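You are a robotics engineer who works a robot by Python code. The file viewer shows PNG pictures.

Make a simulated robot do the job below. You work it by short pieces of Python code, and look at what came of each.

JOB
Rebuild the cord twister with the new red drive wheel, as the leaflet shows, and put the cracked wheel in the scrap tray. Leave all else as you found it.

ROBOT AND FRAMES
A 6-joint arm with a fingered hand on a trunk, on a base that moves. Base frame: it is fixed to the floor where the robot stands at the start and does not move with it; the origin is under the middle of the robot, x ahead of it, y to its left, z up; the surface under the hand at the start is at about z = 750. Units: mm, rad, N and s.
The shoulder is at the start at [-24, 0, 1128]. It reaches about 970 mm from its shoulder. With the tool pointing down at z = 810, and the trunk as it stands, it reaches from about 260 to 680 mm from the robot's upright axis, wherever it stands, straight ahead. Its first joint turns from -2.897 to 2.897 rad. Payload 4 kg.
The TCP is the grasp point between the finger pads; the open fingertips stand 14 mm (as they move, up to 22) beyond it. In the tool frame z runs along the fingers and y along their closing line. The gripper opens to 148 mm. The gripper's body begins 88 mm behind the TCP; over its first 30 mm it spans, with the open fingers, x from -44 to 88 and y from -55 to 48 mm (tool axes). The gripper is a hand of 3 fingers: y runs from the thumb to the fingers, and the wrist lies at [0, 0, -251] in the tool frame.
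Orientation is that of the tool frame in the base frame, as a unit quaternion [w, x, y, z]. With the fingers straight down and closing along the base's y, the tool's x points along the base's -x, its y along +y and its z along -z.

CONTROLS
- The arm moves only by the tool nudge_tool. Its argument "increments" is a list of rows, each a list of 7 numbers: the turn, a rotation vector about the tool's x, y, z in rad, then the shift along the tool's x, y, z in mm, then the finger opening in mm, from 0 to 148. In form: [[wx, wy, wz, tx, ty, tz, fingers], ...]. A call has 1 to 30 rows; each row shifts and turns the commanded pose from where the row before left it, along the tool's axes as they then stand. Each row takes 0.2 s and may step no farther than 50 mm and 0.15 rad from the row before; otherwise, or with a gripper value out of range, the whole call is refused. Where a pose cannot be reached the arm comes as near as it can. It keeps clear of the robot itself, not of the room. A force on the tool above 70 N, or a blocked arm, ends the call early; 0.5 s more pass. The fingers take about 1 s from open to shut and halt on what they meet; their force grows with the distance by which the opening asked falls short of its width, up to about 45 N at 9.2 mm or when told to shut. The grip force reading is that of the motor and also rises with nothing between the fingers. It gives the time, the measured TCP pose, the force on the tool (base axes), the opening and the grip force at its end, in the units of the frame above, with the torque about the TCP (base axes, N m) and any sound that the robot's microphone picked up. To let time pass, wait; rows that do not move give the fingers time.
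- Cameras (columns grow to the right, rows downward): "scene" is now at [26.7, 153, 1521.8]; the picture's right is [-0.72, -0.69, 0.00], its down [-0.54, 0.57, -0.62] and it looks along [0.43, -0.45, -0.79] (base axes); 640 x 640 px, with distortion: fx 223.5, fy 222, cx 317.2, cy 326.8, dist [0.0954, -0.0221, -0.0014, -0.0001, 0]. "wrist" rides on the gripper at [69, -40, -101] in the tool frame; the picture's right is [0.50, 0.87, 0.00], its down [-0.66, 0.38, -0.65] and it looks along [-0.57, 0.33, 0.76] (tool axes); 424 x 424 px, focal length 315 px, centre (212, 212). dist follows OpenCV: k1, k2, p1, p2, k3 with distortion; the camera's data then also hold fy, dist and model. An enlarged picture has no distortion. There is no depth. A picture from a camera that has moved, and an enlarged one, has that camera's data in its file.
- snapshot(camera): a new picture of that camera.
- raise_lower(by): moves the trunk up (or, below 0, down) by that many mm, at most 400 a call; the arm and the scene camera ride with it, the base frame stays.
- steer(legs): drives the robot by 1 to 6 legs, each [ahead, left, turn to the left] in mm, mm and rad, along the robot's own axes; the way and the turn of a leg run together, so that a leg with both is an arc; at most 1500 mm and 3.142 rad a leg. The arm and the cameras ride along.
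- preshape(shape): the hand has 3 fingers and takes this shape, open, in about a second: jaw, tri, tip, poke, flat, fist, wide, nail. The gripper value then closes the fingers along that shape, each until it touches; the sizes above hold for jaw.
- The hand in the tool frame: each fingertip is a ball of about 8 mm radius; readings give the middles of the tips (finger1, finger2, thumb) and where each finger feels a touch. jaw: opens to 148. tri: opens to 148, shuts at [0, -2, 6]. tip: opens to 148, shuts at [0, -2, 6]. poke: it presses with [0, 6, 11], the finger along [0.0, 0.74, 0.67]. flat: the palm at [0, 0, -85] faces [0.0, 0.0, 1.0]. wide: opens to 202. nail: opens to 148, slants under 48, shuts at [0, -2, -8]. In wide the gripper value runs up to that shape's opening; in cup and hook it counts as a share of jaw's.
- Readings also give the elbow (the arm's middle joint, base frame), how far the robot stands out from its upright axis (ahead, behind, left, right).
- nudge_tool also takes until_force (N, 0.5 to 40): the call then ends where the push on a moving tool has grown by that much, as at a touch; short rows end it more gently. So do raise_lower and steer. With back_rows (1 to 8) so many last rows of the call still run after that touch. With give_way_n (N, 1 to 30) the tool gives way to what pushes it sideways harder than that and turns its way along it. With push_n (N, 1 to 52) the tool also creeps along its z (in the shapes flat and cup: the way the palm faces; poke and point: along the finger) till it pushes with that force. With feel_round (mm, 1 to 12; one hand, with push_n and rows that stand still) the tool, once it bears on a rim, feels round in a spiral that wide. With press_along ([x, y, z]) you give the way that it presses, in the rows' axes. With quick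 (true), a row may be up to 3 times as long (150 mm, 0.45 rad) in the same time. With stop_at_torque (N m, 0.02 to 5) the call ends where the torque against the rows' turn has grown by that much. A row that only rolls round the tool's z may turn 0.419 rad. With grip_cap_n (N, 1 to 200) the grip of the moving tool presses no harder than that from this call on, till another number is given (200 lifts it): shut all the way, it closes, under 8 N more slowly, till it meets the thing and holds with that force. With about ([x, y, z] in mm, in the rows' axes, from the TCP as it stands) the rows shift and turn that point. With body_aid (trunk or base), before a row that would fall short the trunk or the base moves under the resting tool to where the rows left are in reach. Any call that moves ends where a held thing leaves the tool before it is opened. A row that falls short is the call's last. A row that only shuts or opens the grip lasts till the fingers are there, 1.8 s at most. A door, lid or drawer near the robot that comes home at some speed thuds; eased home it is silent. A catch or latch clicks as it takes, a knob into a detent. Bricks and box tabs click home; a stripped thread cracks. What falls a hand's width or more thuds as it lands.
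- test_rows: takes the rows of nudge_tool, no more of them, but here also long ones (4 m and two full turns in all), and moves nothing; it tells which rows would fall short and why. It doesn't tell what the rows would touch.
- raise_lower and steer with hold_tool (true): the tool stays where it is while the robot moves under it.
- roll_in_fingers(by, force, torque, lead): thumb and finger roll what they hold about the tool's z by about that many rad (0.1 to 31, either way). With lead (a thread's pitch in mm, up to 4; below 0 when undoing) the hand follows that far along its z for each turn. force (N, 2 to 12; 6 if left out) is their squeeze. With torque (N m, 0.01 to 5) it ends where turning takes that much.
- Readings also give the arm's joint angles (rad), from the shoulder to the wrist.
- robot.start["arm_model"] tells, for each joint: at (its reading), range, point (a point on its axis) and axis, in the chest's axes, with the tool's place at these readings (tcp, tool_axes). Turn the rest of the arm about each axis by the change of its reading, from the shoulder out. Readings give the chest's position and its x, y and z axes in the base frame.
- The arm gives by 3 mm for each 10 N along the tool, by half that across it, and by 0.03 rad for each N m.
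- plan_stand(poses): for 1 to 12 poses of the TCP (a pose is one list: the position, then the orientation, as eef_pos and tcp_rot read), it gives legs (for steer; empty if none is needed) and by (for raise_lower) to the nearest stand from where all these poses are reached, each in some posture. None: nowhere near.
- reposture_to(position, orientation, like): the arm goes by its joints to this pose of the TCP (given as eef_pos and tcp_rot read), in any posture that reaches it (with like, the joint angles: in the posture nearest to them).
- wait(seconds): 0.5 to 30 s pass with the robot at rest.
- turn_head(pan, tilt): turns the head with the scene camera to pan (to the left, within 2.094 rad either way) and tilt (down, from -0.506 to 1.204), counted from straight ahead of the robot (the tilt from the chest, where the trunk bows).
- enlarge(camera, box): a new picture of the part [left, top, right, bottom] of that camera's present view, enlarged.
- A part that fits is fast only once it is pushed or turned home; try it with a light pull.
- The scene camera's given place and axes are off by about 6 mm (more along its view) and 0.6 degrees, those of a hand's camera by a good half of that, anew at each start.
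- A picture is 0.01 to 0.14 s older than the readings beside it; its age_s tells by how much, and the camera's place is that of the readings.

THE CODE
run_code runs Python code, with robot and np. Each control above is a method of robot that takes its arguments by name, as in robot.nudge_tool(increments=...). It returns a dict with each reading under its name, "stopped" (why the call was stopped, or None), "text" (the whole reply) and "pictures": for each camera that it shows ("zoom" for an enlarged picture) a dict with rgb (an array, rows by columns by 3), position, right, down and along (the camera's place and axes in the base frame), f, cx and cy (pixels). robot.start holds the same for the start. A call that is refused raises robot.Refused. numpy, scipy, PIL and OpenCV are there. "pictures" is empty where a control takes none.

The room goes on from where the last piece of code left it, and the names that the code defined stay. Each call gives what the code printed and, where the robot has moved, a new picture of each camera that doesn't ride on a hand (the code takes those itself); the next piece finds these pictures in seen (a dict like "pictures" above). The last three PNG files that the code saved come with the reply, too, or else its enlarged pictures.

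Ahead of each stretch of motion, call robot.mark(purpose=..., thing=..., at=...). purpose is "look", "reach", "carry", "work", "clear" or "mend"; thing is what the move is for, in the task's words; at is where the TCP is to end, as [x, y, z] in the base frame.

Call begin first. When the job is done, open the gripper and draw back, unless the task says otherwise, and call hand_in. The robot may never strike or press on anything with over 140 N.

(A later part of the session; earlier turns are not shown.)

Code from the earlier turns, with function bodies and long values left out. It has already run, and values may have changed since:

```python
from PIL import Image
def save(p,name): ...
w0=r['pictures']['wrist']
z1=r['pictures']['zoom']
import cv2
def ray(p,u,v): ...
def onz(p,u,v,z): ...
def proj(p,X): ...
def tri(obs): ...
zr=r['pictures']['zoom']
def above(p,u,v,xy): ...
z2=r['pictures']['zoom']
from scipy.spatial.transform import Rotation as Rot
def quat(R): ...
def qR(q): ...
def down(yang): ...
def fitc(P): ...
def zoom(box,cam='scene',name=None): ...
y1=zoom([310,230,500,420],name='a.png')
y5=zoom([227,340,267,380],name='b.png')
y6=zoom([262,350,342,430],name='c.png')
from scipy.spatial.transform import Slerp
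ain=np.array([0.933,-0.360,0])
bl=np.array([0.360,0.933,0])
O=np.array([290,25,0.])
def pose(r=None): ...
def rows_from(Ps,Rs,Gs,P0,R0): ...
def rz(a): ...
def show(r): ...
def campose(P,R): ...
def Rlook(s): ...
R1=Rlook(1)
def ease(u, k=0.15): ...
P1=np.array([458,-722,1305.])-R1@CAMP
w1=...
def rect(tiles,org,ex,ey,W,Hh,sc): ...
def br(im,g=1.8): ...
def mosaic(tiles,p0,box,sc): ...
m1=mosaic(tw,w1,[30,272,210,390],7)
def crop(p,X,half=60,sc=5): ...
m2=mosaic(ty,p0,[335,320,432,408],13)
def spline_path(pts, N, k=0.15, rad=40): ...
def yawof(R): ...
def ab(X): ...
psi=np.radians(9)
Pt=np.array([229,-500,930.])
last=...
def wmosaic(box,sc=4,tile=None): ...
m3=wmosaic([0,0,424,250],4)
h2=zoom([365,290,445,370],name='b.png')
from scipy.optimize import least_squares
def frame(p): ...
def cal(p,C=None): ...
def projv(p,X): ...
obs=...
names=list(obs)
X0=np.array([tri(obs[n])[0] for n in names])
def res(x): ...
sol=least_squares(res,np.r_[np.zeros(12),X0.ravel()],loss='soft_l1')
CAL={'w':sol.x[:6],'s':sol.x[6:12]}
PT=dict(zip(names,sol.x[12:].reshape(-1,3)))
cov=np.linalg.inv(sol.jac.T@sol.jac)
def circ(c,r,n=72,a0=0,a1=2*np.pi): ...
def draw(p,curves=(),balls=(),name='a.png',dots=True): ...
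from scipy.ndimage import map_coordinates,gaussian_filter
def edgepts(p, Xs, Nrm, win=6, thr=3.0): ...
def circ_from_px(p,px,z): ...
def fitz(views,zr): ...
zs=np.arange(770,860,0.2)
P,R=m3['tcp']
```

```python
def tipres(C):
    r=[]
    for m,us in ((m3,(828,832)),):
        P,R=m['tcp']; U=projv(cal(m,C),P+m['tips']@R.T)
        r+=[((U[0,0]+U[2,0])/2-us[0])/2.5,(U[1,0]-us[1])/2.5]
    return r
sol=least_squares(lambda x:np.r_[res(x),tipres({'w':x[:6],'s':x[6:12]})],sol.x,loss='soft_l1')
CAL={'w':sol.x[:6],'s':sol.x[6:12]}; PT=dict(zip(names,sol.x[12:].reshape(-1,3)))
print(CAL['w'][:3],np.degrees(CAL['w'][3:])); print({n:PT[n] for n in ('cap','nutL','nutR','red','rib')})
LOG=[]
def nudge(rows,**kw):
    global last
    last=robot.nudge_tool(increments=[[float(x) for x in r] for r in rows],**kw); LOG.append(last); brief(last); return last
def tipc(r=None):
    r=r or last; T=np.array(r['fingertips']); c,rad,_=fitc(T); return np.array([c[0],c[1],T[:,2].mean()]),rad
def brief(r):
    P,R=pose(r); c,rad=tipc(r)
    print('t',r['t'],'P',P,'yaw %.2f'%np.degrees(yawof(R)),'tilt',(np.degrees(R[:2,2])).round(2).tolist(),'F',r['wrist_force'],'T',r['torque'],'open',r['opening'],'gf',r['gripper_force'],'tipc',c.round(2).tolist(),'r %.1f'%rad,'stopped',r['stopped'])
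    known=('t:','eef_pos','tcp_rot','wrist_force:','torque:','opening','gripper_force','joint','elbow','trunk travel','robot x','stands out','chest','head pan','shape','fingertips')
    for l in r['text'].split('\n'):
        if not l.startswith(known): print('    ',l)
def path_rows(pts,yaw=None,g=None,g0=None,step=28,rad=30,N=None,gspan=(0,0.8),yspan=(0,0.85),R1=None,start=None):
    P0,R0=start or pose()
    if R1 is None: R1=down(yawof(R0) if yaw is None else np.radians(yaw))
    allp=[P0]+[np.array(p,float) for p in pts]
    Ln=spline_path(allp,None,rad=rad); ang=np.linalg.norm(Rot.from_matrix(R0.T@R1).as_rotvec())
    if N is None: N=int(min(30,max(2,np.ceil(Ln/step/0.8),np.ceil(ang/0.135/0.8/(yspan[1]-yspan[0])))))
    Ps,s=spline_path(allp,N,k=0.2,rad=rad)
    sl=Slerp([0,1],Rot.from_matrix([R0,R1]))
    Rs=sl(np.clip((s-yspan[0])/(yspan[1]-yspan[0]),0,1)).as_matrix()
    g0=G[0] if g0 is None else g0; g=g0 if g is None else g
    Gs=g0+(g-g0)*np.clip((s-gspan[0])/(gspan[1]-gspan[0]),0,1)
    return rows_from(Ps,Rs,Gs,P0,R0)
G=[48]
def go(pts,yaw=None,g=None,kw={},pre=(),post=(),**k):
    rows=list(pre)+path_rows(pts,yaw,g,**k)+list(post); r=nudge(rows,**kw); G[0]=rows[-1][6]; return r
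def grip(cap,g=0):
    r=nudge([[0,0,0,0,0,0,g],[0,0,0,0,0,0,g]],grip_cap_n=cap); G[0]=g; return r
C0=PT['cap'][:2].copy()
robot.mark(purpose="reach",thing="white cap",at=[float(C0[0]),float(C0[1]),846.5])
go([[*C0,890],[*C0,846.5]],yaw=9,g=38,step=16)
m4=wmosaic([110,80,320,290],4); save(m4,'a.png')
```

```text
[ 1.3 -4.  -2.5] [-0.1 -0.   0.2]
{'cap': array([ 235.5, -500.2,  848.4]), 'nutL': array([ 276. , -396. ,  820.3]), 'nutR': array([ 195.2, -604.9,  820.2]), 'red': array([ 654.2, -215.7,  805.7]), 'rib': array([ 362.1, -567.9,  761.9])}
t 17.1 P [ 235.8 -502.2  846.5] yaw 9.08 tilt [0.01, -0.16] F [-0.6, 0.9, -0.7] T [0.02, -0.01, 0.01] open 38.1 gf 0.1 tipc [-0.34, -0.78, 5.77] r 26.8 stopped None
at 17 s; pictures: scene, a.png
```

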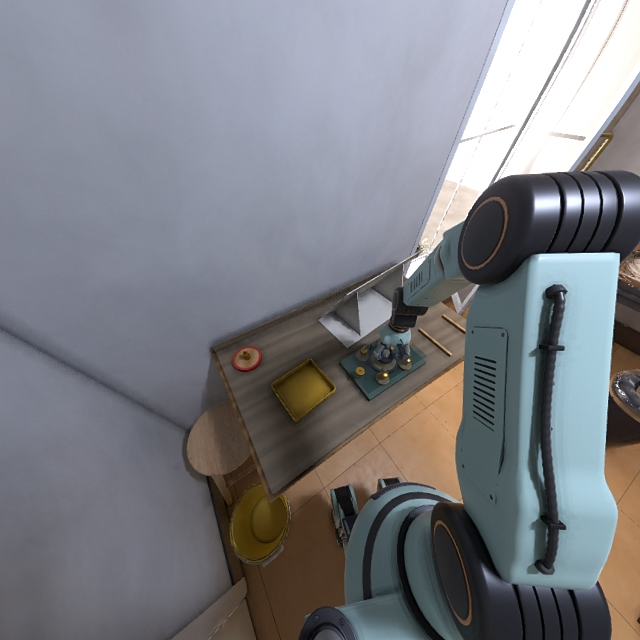

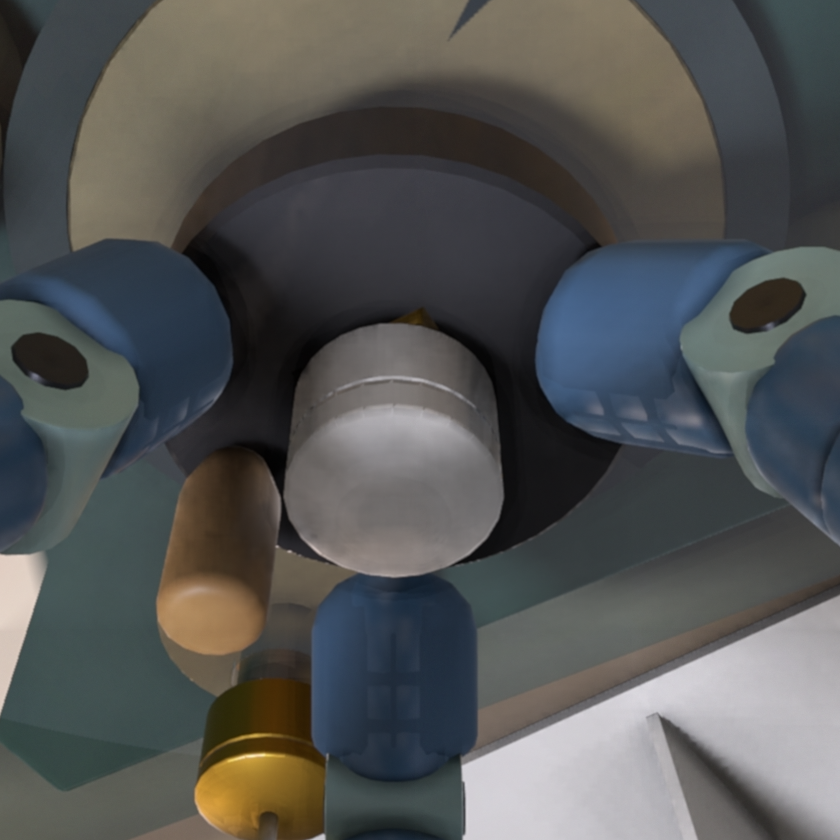

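```python
obs['cap'].append((m4,394,513)); obs['crack'].append((m4,449,38)); obs['rib'].append((m4,657,713)); obs['handle'].append((m4,209,619))
def tipres(C):
    r=[]
    for m,us in ((m3,(828,832)),(m4,(384.5,395))):
        P,R=m['tcp']; U=projv(cal(m,C),P+m['tips']@R.T)
        r+=[((U[0,0]+U[2,0])/2-us[0])/4,(U[1,0]-us[1])/4]
    return r
sol=least_squares(lambda x:np.r_[res(x),tipres({'w':x[:6],'s':x[6:12]})],sol.x,loss='soft_l1')
CAL={'w':sol.x[:6],'s':sol.x[6:12]}; PT=dict(zip(names,sol.x[12:].reshape(-1,3)))
print(CAL['w'][:3],np.degrees(CAL['w'][3:]),CAL['s'][:3]); print({n:PT[n] for n in ('cap','nutL','nutR','red','rib')}, np.array(tipres(CAL))*4)
for n in ('cap','crack','rib','handle'): print(n,[ (projv(cal(p),PT[n])[0]-[u,v]).round(1).tolist() for p,u,v in obs[n]])
P,R=m4['tcp']; zt=PT['cap'][2]; c=PT['cap'][:2]
draw(m4,curves=[circ([*c,zt-2],11.3),circ([*c,zt-20],11.3),circ([*c,zt-21.8],28.2),circ([*c,zt-34],28.2)],balls=[(P+R@t,8) for t in m4['tips']])
def T(P,R): M=np.eye(4);M[:3,:3]=R;M[:3,3]=P;return M
Ta=T(np.array([-158.9,-517.4,979.1]),qR([0.0,0.38,0.925,-0.001]))
c1=T(P1,R1); me1=T(np.array([447.0,-719.1,1177.7]),qR([-0.038,0.886,-0.368,0.28]))
c2=c1@np.linalg.inv(me1)@T(Pt,down(psi)); me2=T(*m3['tcp'])
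c3=c2@np.linalg.inv(me2)@T(np.array([*C0,846.5]),down(psi))
for a,b in ((c1,me1),(c2,me2),(c3,T(*pose()))): print(a[:3,3],b[:3,3],np.degrees(Rot.from_matrix(a[:3,:3]@b[:3,:3].T).as_rotvec())*10)
print(robot.test_rows(increments=[[0,0,0,0,0,0,38]])['text'], (P+np.array(last['fingertips'])@R.T))
```

```text
[ 1.4 -3.2 -3.2] [ 0.  -0.1  0.1] [-3.3 -1.  10.7]
{'cap': array([ 235.2, -500.3,  848.9]), 'nutL': array([ 275.7, -395.9,  821. ]), 'nutR': array([ 195. , -605.1,  820.6]), 'red': array([ 654. , -215.3,  805.9]), 'rib': array([ 361.9, -567.7,  762.2])} [ 0.3  2.7 -1.5 -1.8]
cap [[-1.0, 0.8], [0.1, -0.4], [5.8, -2.2], [-1.5, -1.8], [2.4, 1.0]]
crack [[-0.3, -1.6], [-2.6, 0.3], [1.8, -2.0]]
rib [[-0.2, 0.2], [0.6, -0.7], [-0.6, 1.9], [-1.2, 2.1]]
handle [[-0.1, 0.7], [0.1, -0.2], [1.5, 2.0], [-0.7, 0.0], [2.7, 2.8]]
[ 446.5 -719.2 1176.9] [ 447.  -719.1 1177.7] [-2.4 -1.2  0.5]
[ 228.8 -501.3  927.8] [ 229.3 -500.6  928.6] [-4.1  0.3  1.3]
[ 235.  -501.4  845.7] [ 235.8 -502.2  846.5] [-2.5  0.4  0.5]
every row is in reach
fingertips at the last pose, as now bent (base frame): [[245.0, -476.0, 841.0], [252.0, -522.0, 841.0], [207.0, -506.0, 841.0]] [[ 245.7 -478.   840.6]
 [ 252.7 -522.9  840.5]
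 [ 208.6 -506.8  841.1]]
at 17 s; pictures: scene, a.png
```

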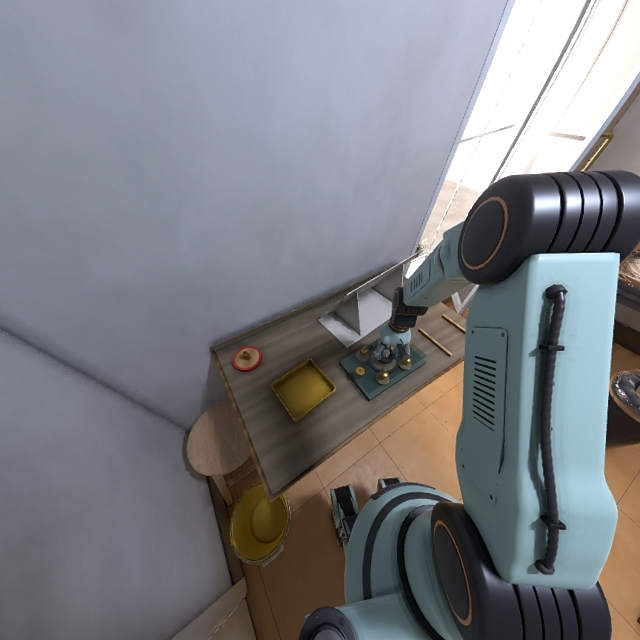

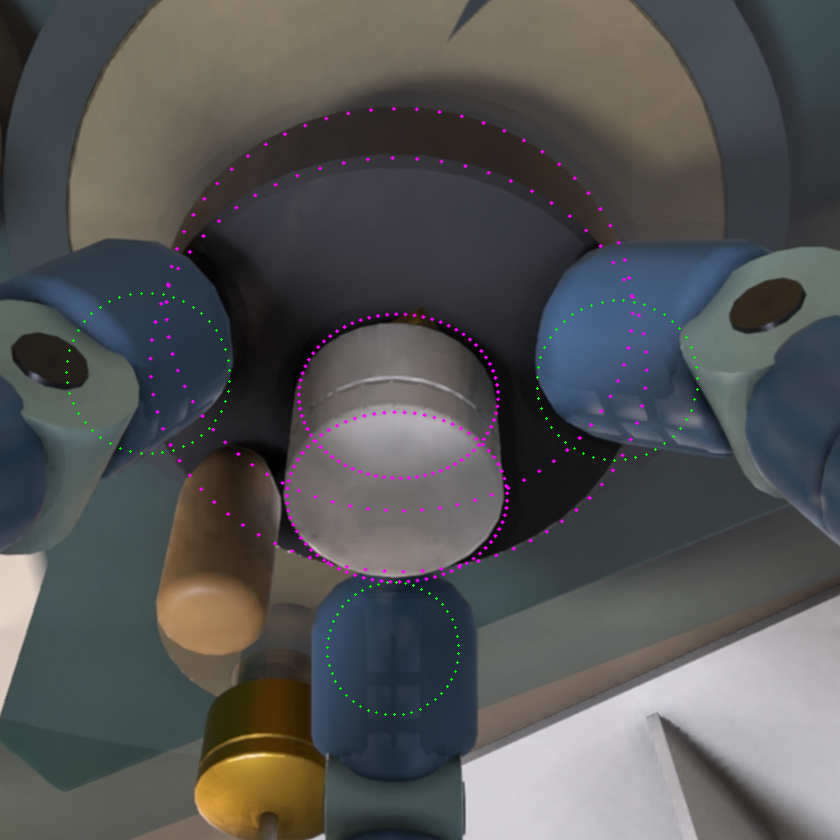

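```python
import re,json,time
rng=np.random.default_rng(0)
def cmdpose(n=14):
    P,R=pose(); tips=np.array(last['fingertips']); D=[];Y=[]
    for i in range(n):
        d=np.array([60*np.cos(i*2.4),60*np.sin(i*2.4),-40.*(i%3)])+rng.uniform(-.5,.5,3)
        t=robot.test_rows(increments=[[0,0,0,*[float(x) for x in d],float(G[0])]])['text']
        m=re.search(r'\(base frame\): (\[\[.*\]\])',t)
        if m: D.append(tips+d);Y.append(json.loads(m.group(1)))
    D=np.vstack(D);Y=np.vstack(Y)
    Rr,_=Rot.align_vectors(Y-Y.mean(0),D-D.mean(0)); Rc=Rr.as_matrix(); Pc=Y.mean(0)-Rc@D.mean(0)
    return Pc,Rc
t0=time.time(); Pc,Rc=cmdpose(); print(time.time()-t0,Pc.round(2).tolist(),np.degrees(yawof(Rc)),np.degrees(Rc[:2,2]).round(2).tolist())
print(c3[:3,3],np.degrees(yawof(c3[:3,:3])),np.degrees(c3[:2,2]).round(2).tolist())
```

```text
2.809540271759033 [234.96, -500.9, 846.59] 9.137915943820468 [0.08, -0.38]
[ 235.  -501.4  845.7] 9.13028020112654 [-0.03, -0.41]
at 17 s; pictures: scene
```

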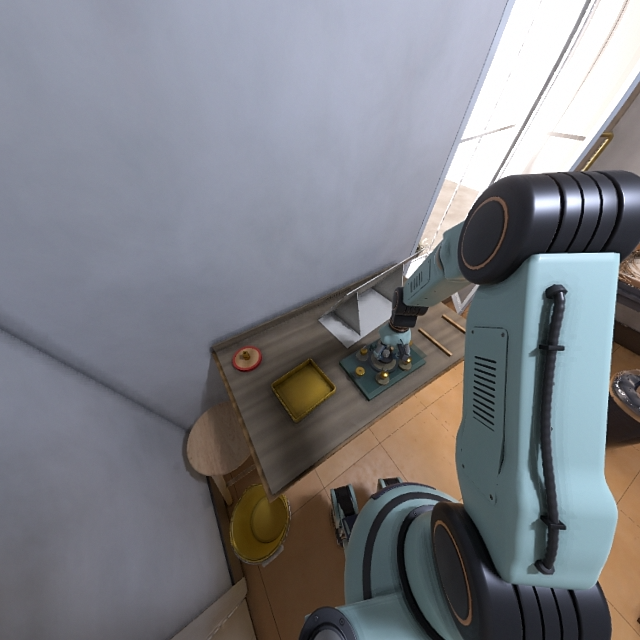

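```python
CMD=[Pc,Rc]
def nudge(rows,**kw):
    global last
    rows=[[float(x) for x in r] for r in rows]
    last=robot.nudge_tool(increments=rows,**kw); LOG.append(last); G[0]=rows[-1][6]
    if last['stopped'] or any(k in kw for k in ('push_n','give_way_n','feel_round','about','body_aid')) or (('until_force' in kw or 'stop_at_torque' in kw)):
        CMD[:]=cmdpose()
    else:
        P,R=CMD
        for r in rows: P=P+R@np.array(r[3:6]); R=R@Rot.from_rotvec(r[:3]).as_matrix()
        CMD[:]=[P,R]
    brief(last); print('      meas-cmd',(pose()[0]-CMD[0]).round(1).tolist()); return last
def go(pts,yaw=None,g=None,kw={},pre=(),post=(),**k):
    P,R=CMD
    for r in pre: P=P+R@np.array(r[3:6],float); R=R@Rot.from_rotvec(r[:3]).as_matrix()
    if len(pre) and 'g0' not in k: k['g0']=pre[-1][6]
    return nudge(list(pre)+path_rows(pts,yaw,g,start=(P,R),**k)+list(post),**kw)
def still(g,n=1): return [[0,0,0,0,0,0,g]]*n
C0=PT['cap'][:2].copy()
go([CMD[0]+np.array([*C0,845.5])-pose()[0]],yaw=9,g=32,N=2)
nudge(still(0,3),grip_cap_n=20)
print(last['text'])
```

```text
t 17.9 P [ 233.8 -500.   844.5] yaw 9.08 tilt [-0.17, 0.15] F [1.4, 0.3, -0.2] T [0.0, 0.01, 0.01] open 30.9 gf 0.1 tipc [-0.88, 0.71, 3.17] r 17.9 stopped None
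     touch: [[9.1, 5.9, 3.5], [-10.1, 6.0, 2.6], -]
      meas-cmd [-0.5, -1.0, -1.1]
t 19.0 P [ 234.2 -499.5  844.3] yaw 9.08 tilt [-0.34, 0.14] F [-3.6, -1.2, -0.3] T [-0.04, 0.04, 0.04] open 23.7 gf 20.1 tipc [0.04, 1.64, 4.17] r 16.7 stopped None
     mean force: [-0.9, -0.11, 1.09]
     touch: [[10.1, 5.9, 3.3], [-10.7, 6.7, 3.9], [-0.6, -9.0, 4.9]]
      meas-cmd [-0.1, -0.5, -1.3]
t: 19.0
eef_pos: [234.2, -499.5, 844.3]
tcp_rot: [-0.003, 0.649, 0.761, -0.001]
wrist_force: [-3.6, -1.2, -0.3]
mean force: [-0.9, -0.11, 1.09]
torque: [-0.04, 0.04, 0.04]
opening: 23.7
gripper_force: 20.1
shape: jaw
fingertips: [[15.4, 8.3, 3.1], [-15.1, 8.8, 3.7], [-0.1, -15.1, 5.7]]
touch: [[10.1, 5.9, 3.3], [-10.7, 6.7, 3.9], [-0.6, -9.0, 4.9]]
joint angles: [0.213, 0.593, 0.0, 1.946, 0.052, 0.48, -1.197]
elbow: [139.1, -335.9, 1384.2]
joints allow a turn about the tool's z of: [4.189, -1.745]
trunk travel left (down, up): [-277.0, 39.0]
robot x, y, heading: [-3.4, -123.9, -0.778]
stands out: [494.0, 276.0, 344.0, 260.0]
chest position: [-40.7, -88.1, 1131.8]
chest axes: [[0.7045, -0.6978, -0.1296], [0.7037, 0.7105, 0.0003], [0.0919, -0.0914, 0.9916]]
head pan, tilt: [-0.152, 0.902]
at 19 s; pictures: scene
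```

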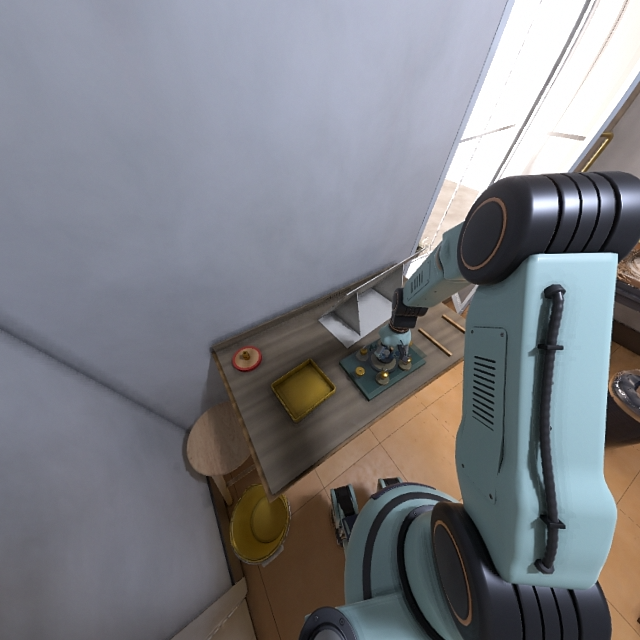

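```python
g_cap0=wmosaic([150,130,280,260],5)
robot.mark(purpose="work",thing="white cap",at=[234.3,-499.3,860])
nudge([[0,0,0,0,0,-1.5,0]]*5+still(0,2),until_force=18)
g_cap1=wmosaic([150,130,280,260],5)
def side(ims,name='a.png'):
    ims=[np.asarray(i['rgb'] if isinstance(i,dict) else i) for i in ims]; h=max(i.shape[0] for i in ims)
    Image.fromarray(np.hstack([np.pad(i,((0,h-i.shape[0]),(0,4),(0,0))) for i in ims])).save(name)
side([g_cap0,g_cap1])
```

```text
t 20.7 P [ 233.6 -500.   853.9] yaw 9.08 tilt [-0.25, 0.06] F [-1.0, -0.2, -0.9] T [0.0, -0.01, 0.01] open 23.6 gf 20.0 tipc [0.05, 2.36, 3.6] r 16.5 stopped None
     mean force: [0.08, 0.19, -0.01]
     touch: [[10.2, 6.8, 2.8], [-11.2, 6.5, 4.2], [0.2, -9.4, 3.7]]
     heard: pop
      meas-cmd [-0.8, -0.3, 0.8]
at 21 s; pictures: scene, a.png
```

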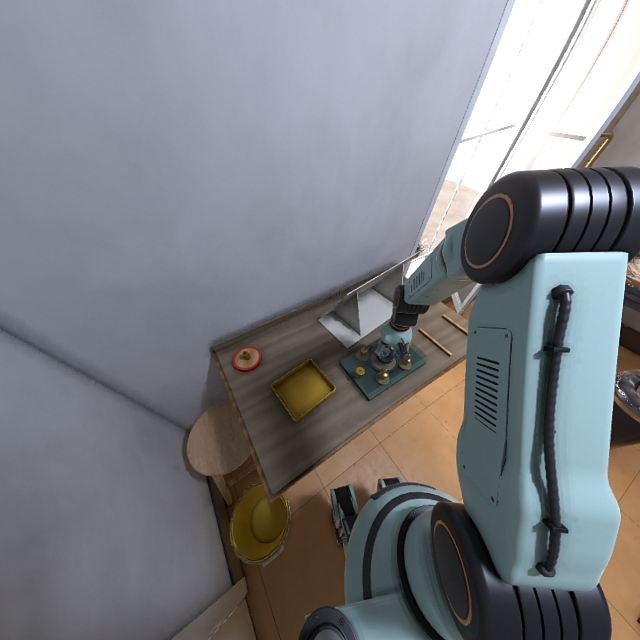

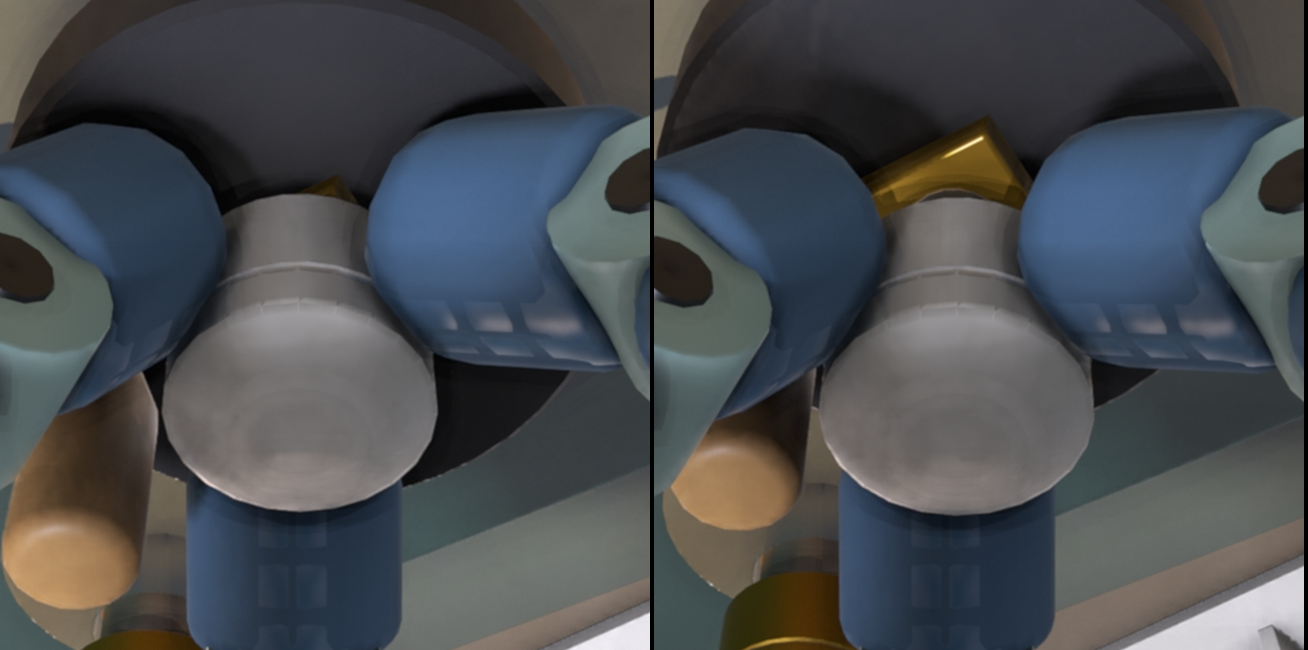

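```python
q=cal(y6)
TR=[onz(q,u,v,790) for u,v in ((378,75),(588,300),(270,558),(77,288))]
print('tray',[ab(x) for x in TR],np.mean(TR,0),'bottom corner',ab(onz(q,275,582,760)))
print('red',ab(PT['red']),'twister',ab([*C0,0]),'leafB',ab(PT['leafB']),'leafA',ab(PT['leafA']), 'base axis',ab([-3.4,-123.9,0]))
def XY(a,b,z=0): return O+a*ain+b*bl+np.array([0,0,z])
PARK=dict(cap=(440,-365),crank=(385,-215),hBR=(440,-300),hFR=(375,-300),hBL=(380,-365),hFL=(320,-365),nL=(262,-372),nR=(85,-300))
im=zoom([225,290,385,450]); im['cam']='s'
draw(im,curves=[circ(XY(*v,760),28 if k=='crank' else 13,24) for k,v in PARK.items()]+[circ(XY(*v,760),52 if k=='crank' else 40,40) for k,v in PARK.items()])
for k,v in PARK.items(): print(k,XY(*v),np.linalg.norm(XY(*v)[:2]-[-3.4,-123.9]).round())
```

```text
tray [array([ 285.6, -284.1]), array([ 144.5, -303.2]), array([ 124.2, -138.5]), array([ 264.9, -122.4])] [ 404.7 -246.5  790. ] bottom corner [ 123.7 -137.9]
red [426.1 -93.1] twister [ 138.  -509.8] leafB [ 260.4 -445.1] leafA [ 450.5 -423.7] base axis [-220.1 -244.5]
cap [ 569.1 -473.9    0. ] 671.0
crank [ 571.8 -314.2    0. ] 606.0
hBR [ 592.5 -413.3    0. ] 662.0
hFR [ 531.9 -389.9    0. ] 598.0
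hBL [ 513.1 -452.3    0. ] 612.0
hFL [ 457.2 -430.7    0. ] 553.0
nL [ 400.5 -416.4    0. ] 499.0
nR [ 261.3 -285.5    0. ] 310.0
at 21 s; pictures: a.png
```

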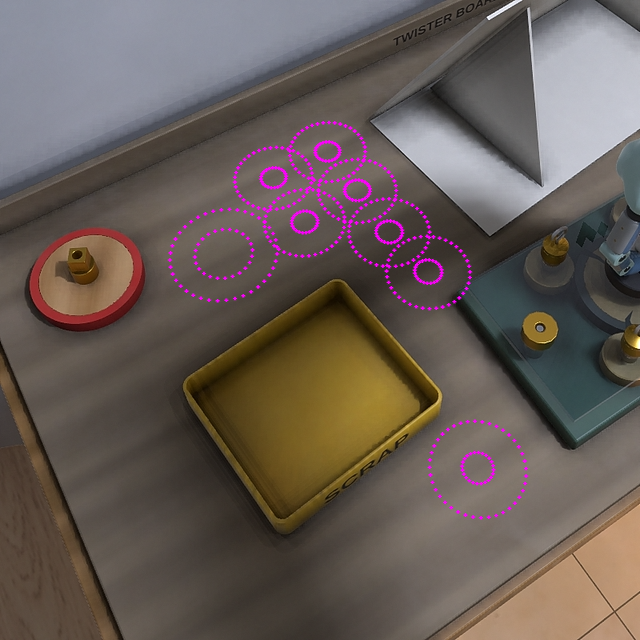

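```python
def joint_rz(m,u,v,which):
    P,R=m['tcp']; o,d=ray(cal(m),u,v); o=R.T@(o-P); d=R.T@d
    rd={'thumb':np.array([0,-1.,0]),'f1':np.array([.866,.5,0])}[which]; n=np.array([-rd[1],rd[0],0]); n*=np.sign(n@o)
    X=o+d*(9.5-o@n)/(d@n); return round(X@rd,1),round(X[2],1)
print(joint_rz(m3,448,666,'thumb'),joint_rz(m3,62,788,'thumb'),joint_rz(m3,1259,606,'f1'),joint_rz(m3,1541,793,'f1'),joint_rz(m4,50,360,'thumb'),joint_rz(m4,767,305,'f1'))
PARK=dict(cap=(412,-305),crank=(380,-205),nL=(345,-335),nR=(345,-275),h1=(72,-285),h2=(72,-215),h3=(72,-145),h4=(72,-75))
for k,v in PARK.items():
    rows=path_rows([[*C0,900],XY(*v,900),XY(*v,772)],yaw=9 if k in('cap','crank') else -21,start=tuple(CMD))
    print(k,len(rows),robot.test_rows(increments=rows)['text'].split('\n')[0])
```

```text
(np.float64(40.9), np.float64(-14.9)) (np.float64(58.2), np.float64(-41.9)) (np.float64(46.5), np.float64(-10.5)) (np.float64(56.3), np.float64(-41.5)) (np.float64(37.4), np.float64(-12.3)) (np.float64(42.5), np.float64(-7.9))
cap 23 every row is in reach
crank 25 every row is in reach
nL 19 every row is in reach
nR 21 every row is in reach
h1 18 would fall short: row 17 (row 17: the arm can't take that pose from this posture; short by 8.0 mm and 0.0 rad; another posture of the arm reaches the last pose; with body_aid the robot looks for a place from which the rows are in reach)
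h2 21 every row is in reach
h3 24 every row is in reach
h4 27 every row is in reach
at 21 s; pictures: scene
```

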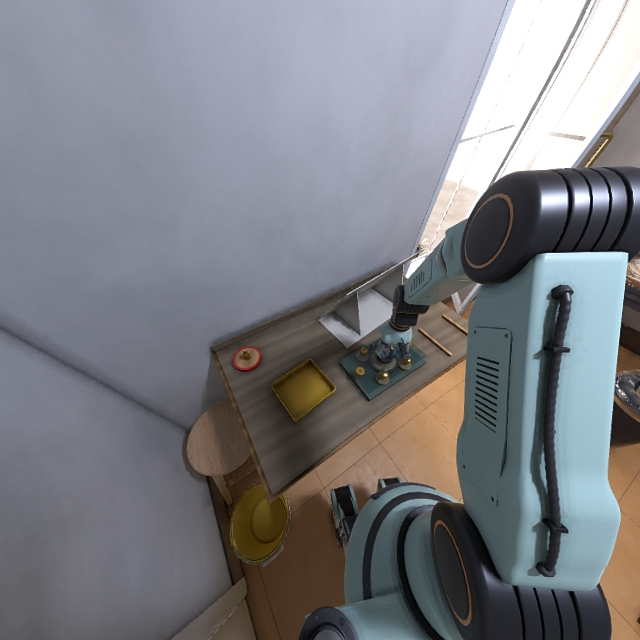

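```python
PARK=dict(cap=(335,-172),crank=(200,-62),nL=(355,-288),nR=(355,-230),h1=(415,-210),h2=(415,-270),h3=(415,-330),h4=(348,-345))
X=XY(*PARK['cap'])
robot.mark(purpose="carry",thing="white cap",at=[X[0],X[1],775])
go([[*CMD[0][:2],897],[X[0],X[1],880],[X[0],X[1],786]],yaw=9,step=32,rad=[25,60])
nudge([[0,0,0,0,0,2,0]]*9,until_force=2.5)
g=wmosaic([110,90,320,300],3); save(g,'a.png')
```

```text
t 25.1 P [ 540.9 -255.4  786.6] yaw 9.08 tilt [-0.17, 0.15] F [0.4, 0.9, -0.6] T [0.01, -0.02, 0.03] open 22.8 gf 19.6 tipc [0.3, 1.97, 3.87] r 16.1 stopped None
     touch: [[9.5, 6.1, 2.5], [-10.5, 6.6, 4.2], [0.2, -9.1, 3.2]]
      meas-cmd [0.3, 0.7, 0.6]
t 27.1 P [ 540.5 -255.8  776.4] yaw 9.08 tilt [-0.25, 0.06] F [0.1, 0.6, 1.4] T [-0.01, 0.03, 0.0] open 22.8 gf 19.7 tipc [-0.1, 0.69, 3.77] r 16.2 stopped stopped in row 7: the force on the tool changed by as much as was asked; the commanded pose now lies on the row's line, as far along as the tool got
     touch: [[9.5, 6.2, 3.3], [-11.8, 6.1, 3.2], [0.3, -9.8, 5.1]]
     stopped in row 7: the force on the tool changed by as much as was asked; the commanded pose now lies on the row's line, as far along as the tool got
      meas-cmd [-0.4, 0.1, 1.2]
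at 27 s; pictures: scene, a.png
```

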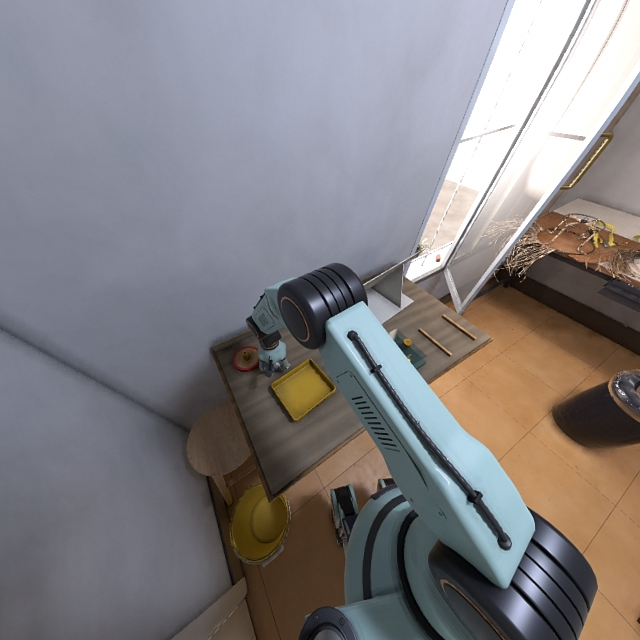

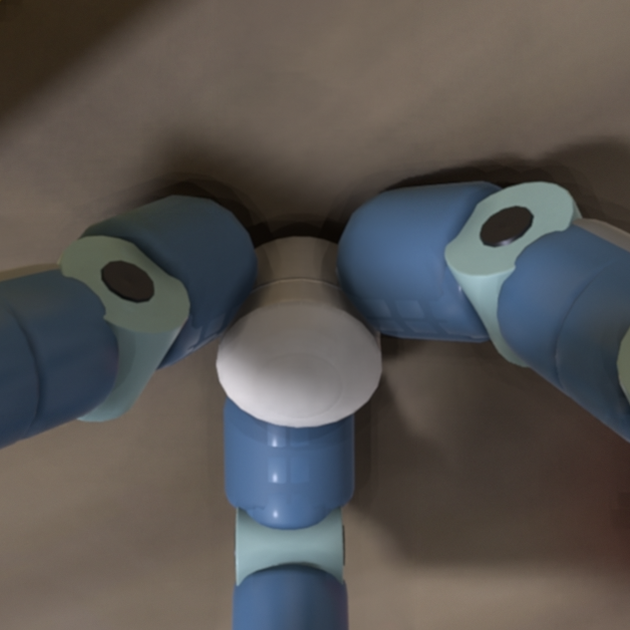

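```python
def held_xy(r=None):
    r=r or last; P,R=pose(r); return P+R@tipc(r)[0]
PLACED={'cap':dict(P=pose()[0],c=held_xy())}
PARK['crank']=(300,-62)
robot.mark(purpose="clear",thing="white cap",at=[540.5,-255.8,830])
nudge(still(40,1))
P=CMD[0].copy()
robot.mark(purpose="reach",thing="crank",at=[C0[0],C0[1],827])
go([[P[0],P[1],885],[*C0,905],[*C0,868]],yaw=-21,g=68,step=32,rad=[60,35],gspan=(0.1,0.7),yspan=(0.1,0.8))
m5=wmosaic([40,20,390,300],3.5); save(m5,'a.png')
```

```text
t 28.4 P [ 540.3 -255.8  776.4] yaw 9.08 tilt [-0.17, 0.15] F [-0.5, 0.1, -0.4] T [0.0, -0.02, -0.01] open 40.4 gf 19.0 tipc [-1.23, -2.59, 4.33] r 23.9 stopped None
     mean force: [0.14, 0.1, 1.51]
      meas-cmd [-0.6, 0.1, 1.2]
t 32.8 P [ 235.8 -501.8  869.9] yaw -20.68 tilt [0.0, 0.0] F [0.3, 0.6, 0.9] T [0.0, 0.02, -0.02] open 66.9 gf 0.1 tipc [-0.55, 0.4, 5.5] r 41.7 stopped None
      meas-cmd [0.6, -1.5, 1.9]
at 33 s; pictures: scene, a.png
```

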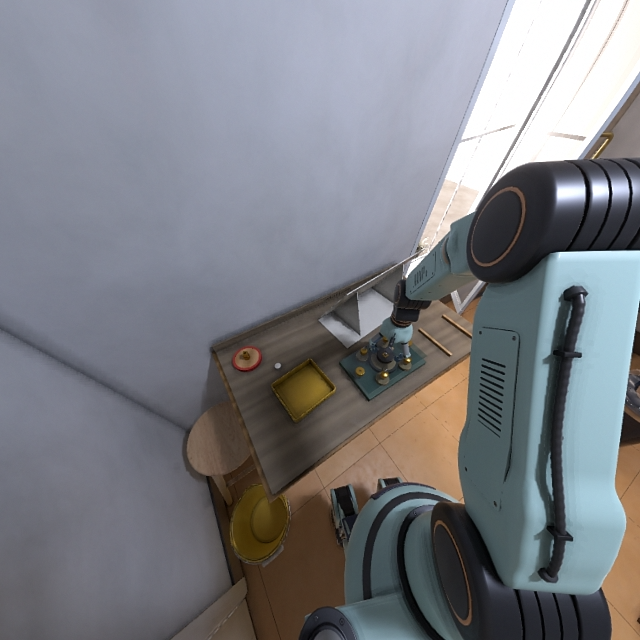

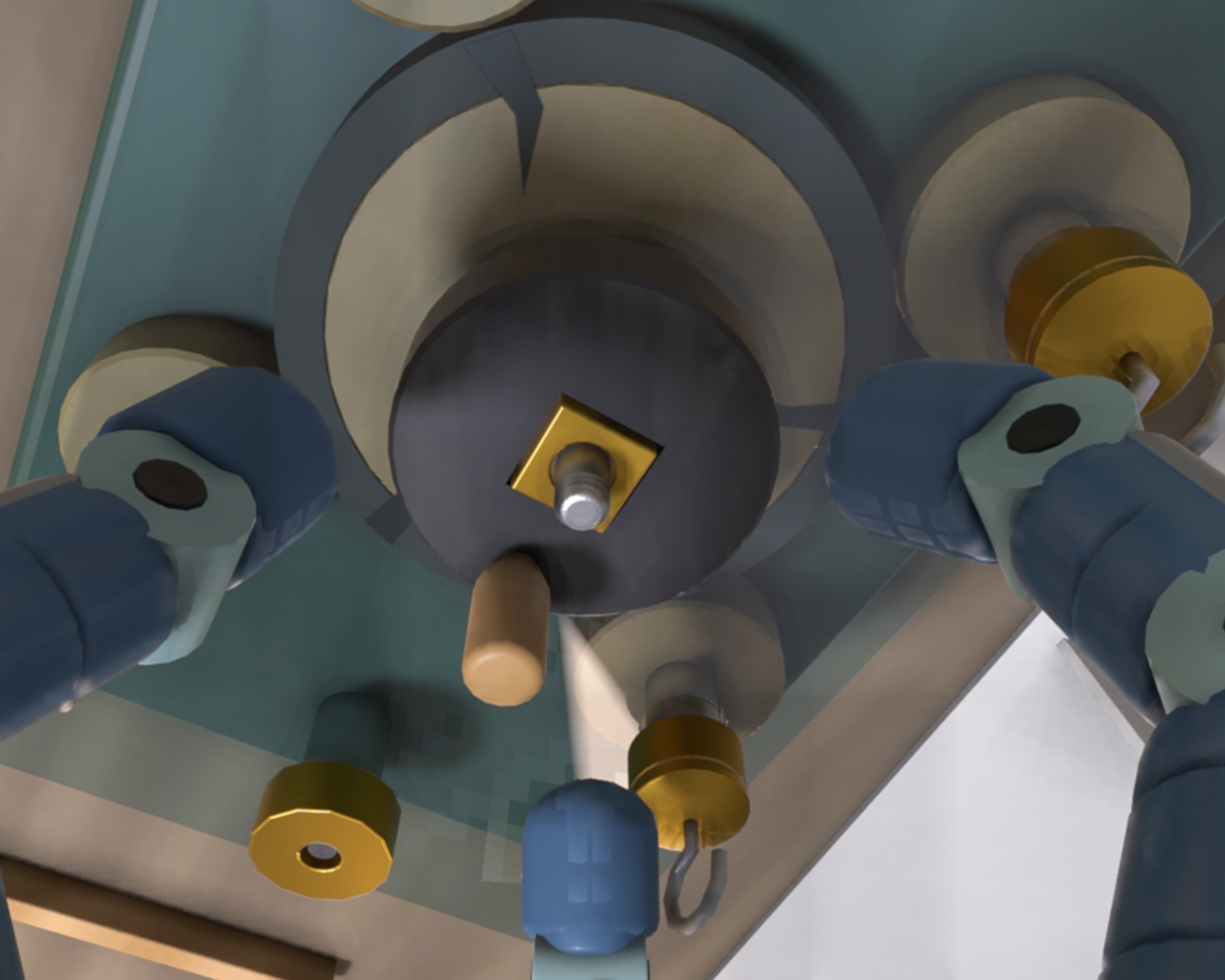

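```python
obs['crack'].append((m5,524,193)); obs['nutR'].append((m5,320,855)); obs['handle'].append((m5,503,679))
def ba():
    global CAL,PT,sol,names
    names=list(obs); X0=np.array([PT[n] if n in PT else tri([(cal(p),u,v) for p,u,v in obs[n]])[0] for n in names])
    sol=least_squares(lambda x:np.r_[res(x),tipres({'w':x[:6],'s':x[6:12]})],np.r_[CAL['w'],CAL['s'],X0.ravel()],loss='soft_l1')
    CAL={'w':sol.x[:6],'s':sol.x[6:12]}; PT=dict(zip(names,sol.x[12:].reshape(-1,3)))
    print(CAL['w'][:3],np.degrees(CAL['w'][3:]).round(2).tolist(),{n:PT[n] for n in ('cap','nutL','nutR','rib')})
ba()
for n in ('crack','nutR','handle'): print(n,[ (projv(cal(p),PT[n])[0]-[u,v]).round(1).tolist() for p,u,v in obs[n]])
q=cal(m5); C0=PT['cap'][:2].copy()
print('pin top',above(q,582,511,C0))
sq=[onz(q,u,v,829) for u,v in ((562,397),(658,449),(603,533),(511,486))]; print(np.mean(sq,0),[ (np.degrees(np.arctan2(*(sq[i-1]-sq[i])[1::-1])).round(1),np.linalg.norm(sq[i-1]-sq[i]).round(1)) for i in range(4)])
robot.mark(purpose="reach",thing="crank",at=[C0[0],C0[1],826.5])
go([[C0[0]-0.3,C0[1]+0.8,825.8]],yaw=-21,step=14)
nudge(still(0,3),grip_cap_n=15)
g_crank0=wmosaic([60,60,370,330],3); save(g_crank0,'a.png'); GR={'crank':dict(P=pose()[0],c=held_xy())}; print(GR)
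```

```text
[ 1.6 -2.2 -6.6] [-0.06, -0.11, 0.09] {'cap': array([ 234.2, -499.4,  852.3]), 'nutL': array([ 274.7, -395.1,  824.6]), 'nutR': array([ 193.8, -604.3,  824. ]), 'rib': array([ 360.8, -566.7,  765.9])}
crack [[0.2, -1.6], [-2.2, -1.5], [1.7, -2.4], [2.1, 1.8]]
nutR [[-0.1, -0.4], [-0.0, 0.5], [0.9, 0.4], [1.3, -0.3]]
handle [[-0.3, 1.0], [-0.4, -0.1], [0.9, 2.0], [-2.0, -0.1], [0.2, 3.6], [2.4, -0.2]]
pin top [ 234.1 -499.4  843.4]
[ 234.3 -501.   829. ] [(np.float64(-109.8), np.float64(16.8)), (np.float64(158.3), np.float64(16.3)), (np.float64(70.3), np.float64(16.9)), (np.float64(-22.2), np.float64(16.3))]
t 33.9 P [ 233.8 -498.7  826.8] yaw -20.68 tilt [0.0, 0.0] F [-0.1, 0.1, -0.4] T [0.01, 0.01, 0.01] open 66.9 gf 0.0 tipc [-0.55, 0.4, 5.5] r 41.7 stopped None
      meas-cmd [-0.1, -0.1, 1.0]
t 35.5 P [ 233.6 -498.6  826.9] yaw -20.78 tilt [0.0, 0.0] F [0.5, 0.2, -0.2] T [0.01, 0.01, 0.03] open 52.2 gf 15.4 tipc [-1.49, 0.24, 6.17] r 33.7 stopped None
     mean force: [0.21, 0.24, 0.15]
     touch: [[24.9, 13.0, 6.2], [-25.4, 14.6, 5.7], [-0.2, -27.6, 5.9]]
      meas-cmd [-0.3, -0.0, 1.1]
{'crank': {'P': array([ 233.6, -498.6,  826.9]), 'c': array([ 233.3, -500.1,  820.7])}}
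at 36 s; pictures: scene, a.png
```

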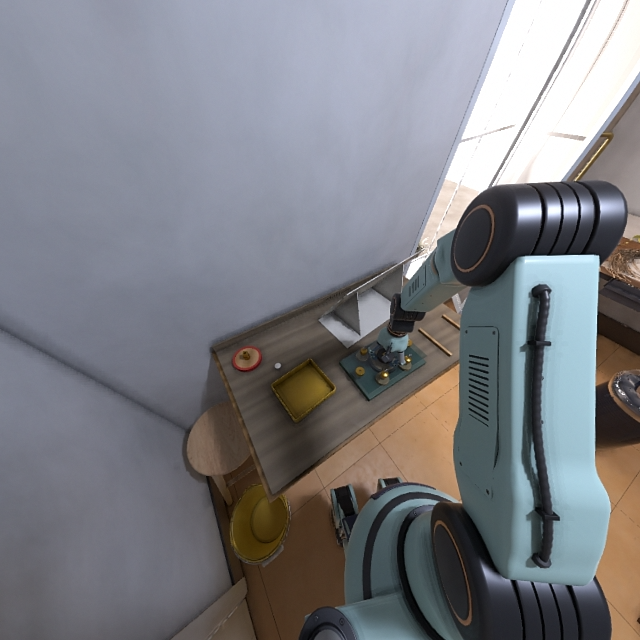

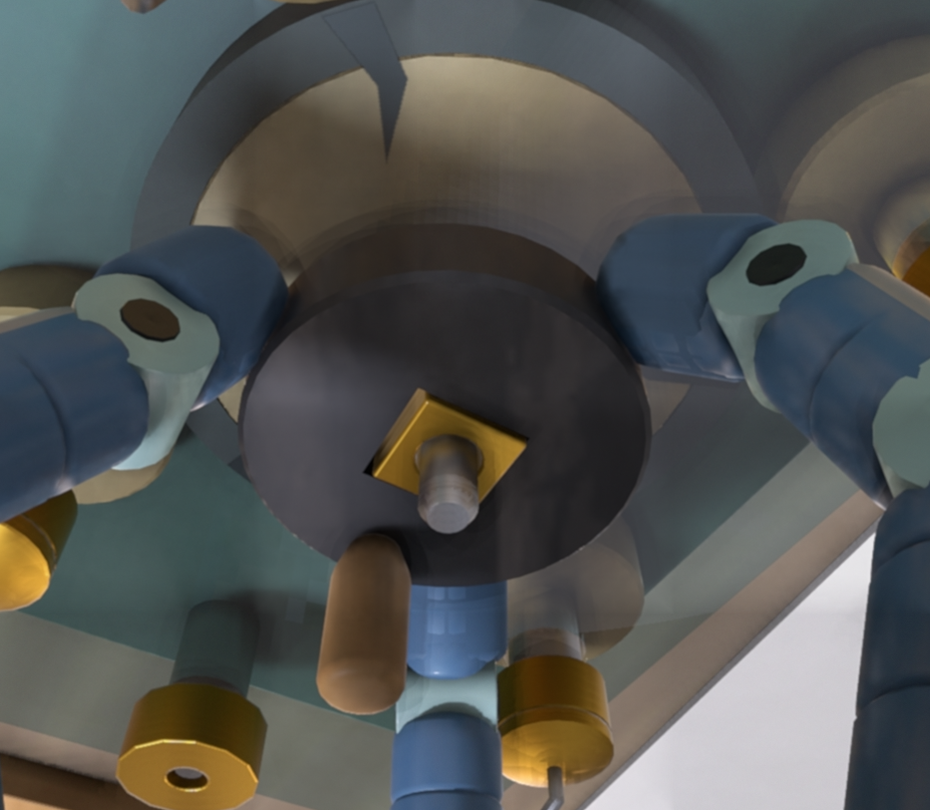

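```python
robot.mark(purpose="work",thing="crank",at=[233.6,-498.6,860])
nudge([[0,0,0,0,0,-2,0]]*2+[[0,0,0,0,0,-5,0]]*7,until_force=15)
g_crank1=wmosaic([60,40,370,330],3); save(g_crank1,'a.png')
```

```text
t 37.7 P [ 233.9 -497.5  865.5] yaw -20.78 tilt [0.0, 0.0] F [0.8, 0.3, -1.7] T [0.0, 0.01, -0.02] open 52.2 gf 14.9 tipc [-0.62, 1.09, 5.9] r 34.2 stopped None
     touch: [[23.4, 14.5, 6.6], [-26.1, 14.1, 6.4], [-1.0, -27.0, 6.0]]
      meas-cmd [0.1, 1.4, 0.2]
at 38 s; pictures: scene, a.png
```

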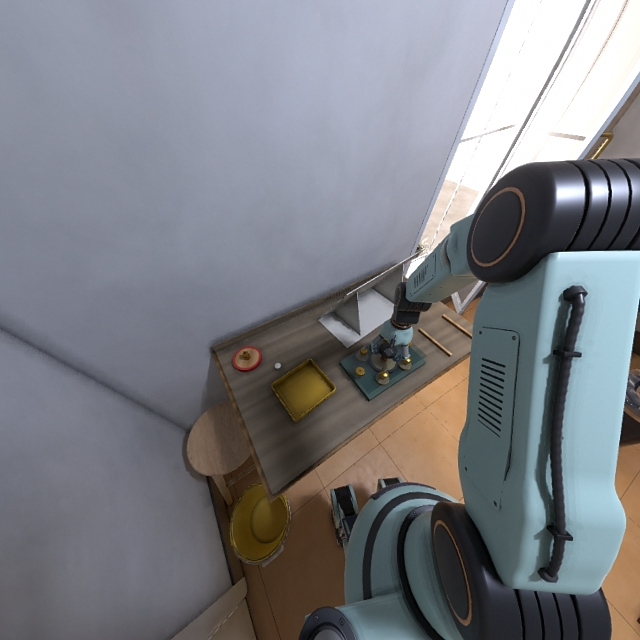

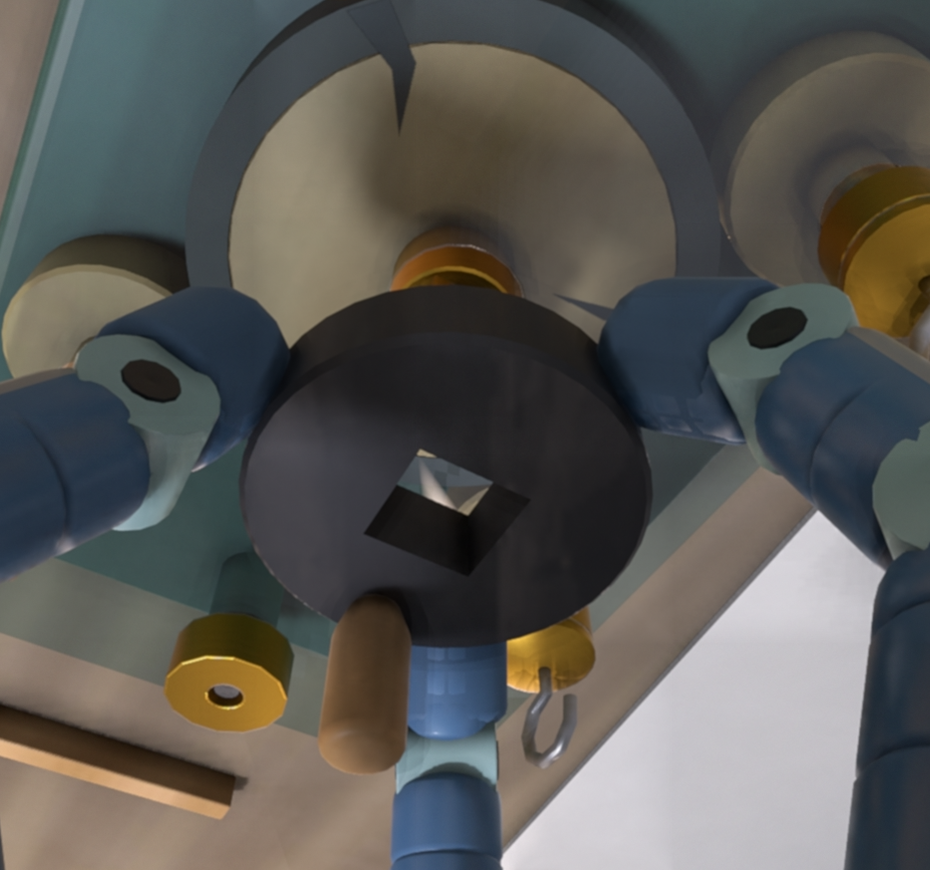

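```python
X=XY(*PARK['crank'])
robot.mark(purpose="carry",thing="crank",at=[X[0],X[1],776])
go([[*CMD[0][:2],895],[X[0],X[1],865],[X[0],X[1],784]],yaw=-21,step=34,rad=[25,60])
nudge([[0,0,0,0,0,2,0]]*9,until_force=2.5)
g_crank2=wmosaic([60,40,370,330],3); save(g_crank2,'a.png')
```

```text
t 42.2 P [ 545.9 -139.1  783.3] yaw -20.78 tilt [0.0, 0.0] F [0.2, 0.1, -0.9] T [-0.04, -0.01, -0.01] open 52.2 gf 15.3 tipc [-0.42, 1.52, 5.5] r 33.8 stopped None
     touch: [[24.5, 14.0, 6.3], [-26.2, 15.7, 5.9], [-0.7, -27.2, 5.3]]
      meas-cmd [-1.7, 1.7, -0.7]
t 43.7 P [ 545.3 -139.5  777. ] yaw -20.68 tilt [0.0, 0.0] F [0.5, 0.2, -0.4] T [0.05, -0.02, -0.01] open 52.2 gf 14.9 tipc [-1.49, 1.37, 5.5] r 33.7 stopped stopped in row 5: the force on the tool changed by as much as was asked; the commanded pose now lies on the row's line, as far along as the tool got
     touch: [[24.2, 14.0, 6.3], [-26.7, 16.0, 4.6], [-0.3, -27.9, 5.2]]
     stopped in row 5: the force on the tool changed by as much as was asked; the commanded pose now lies on the row's line, as far along as the tool got
      meas-cmd [-0.3, -0.3, -0.1]
at 44 s; pictures: scene, a.png
```

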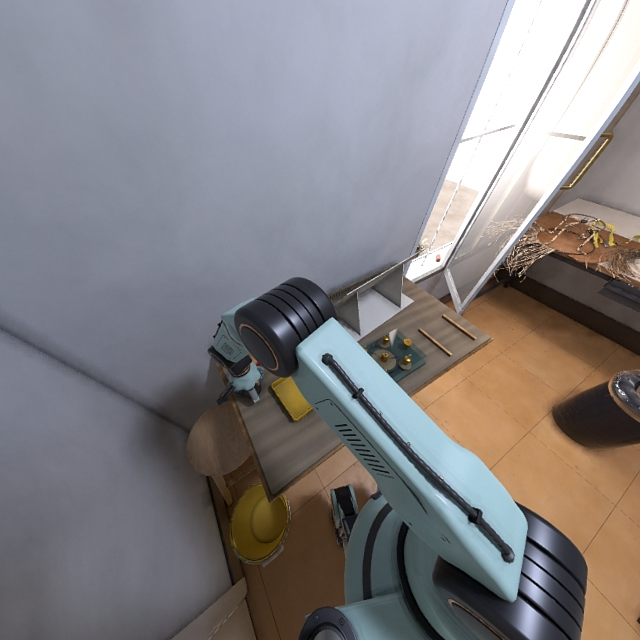

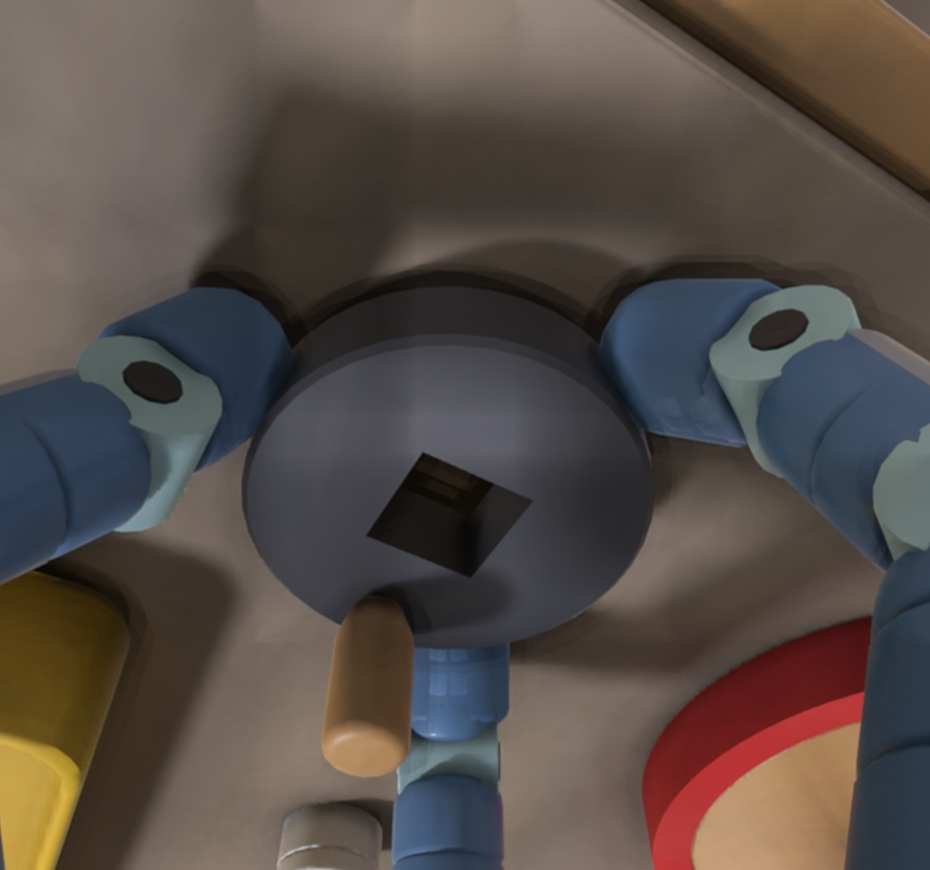

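```python
robot.mark(purpose="clear",thing="crank",at=[545.5,-139.5,830])
nudge(still(68,1))
g_crank3=wmosaic([60,40,424,400],3); save(g_crank3,'a.png')
PLACED['crank']=dict(P=pose()[0])
def totool(m,X): P,R=m['tcp']; return (np.atleast_2d(X)-P)@R
print('crack etc ok')
```

```text
t 45.0 P [ 545.4 -139.6  777.1] yaw -20.68 tilt [0.0, 0.0] F [-0.1, -0.2, 0.3] T [0.03, -0.03, 0.0] open 68.7 gf 0.1 tipc [0.69, 1.16, 5.53] r 42.9 stopped None
     mean force: [-0.12, -0.26, 0.26]
     touch: [[40.1, 18.0, 15.0], -, -]
      meas-cmd [-0.2, -0.4, 0.0]
crack etc ok
at 45 s; pictures: scene, a.png
```

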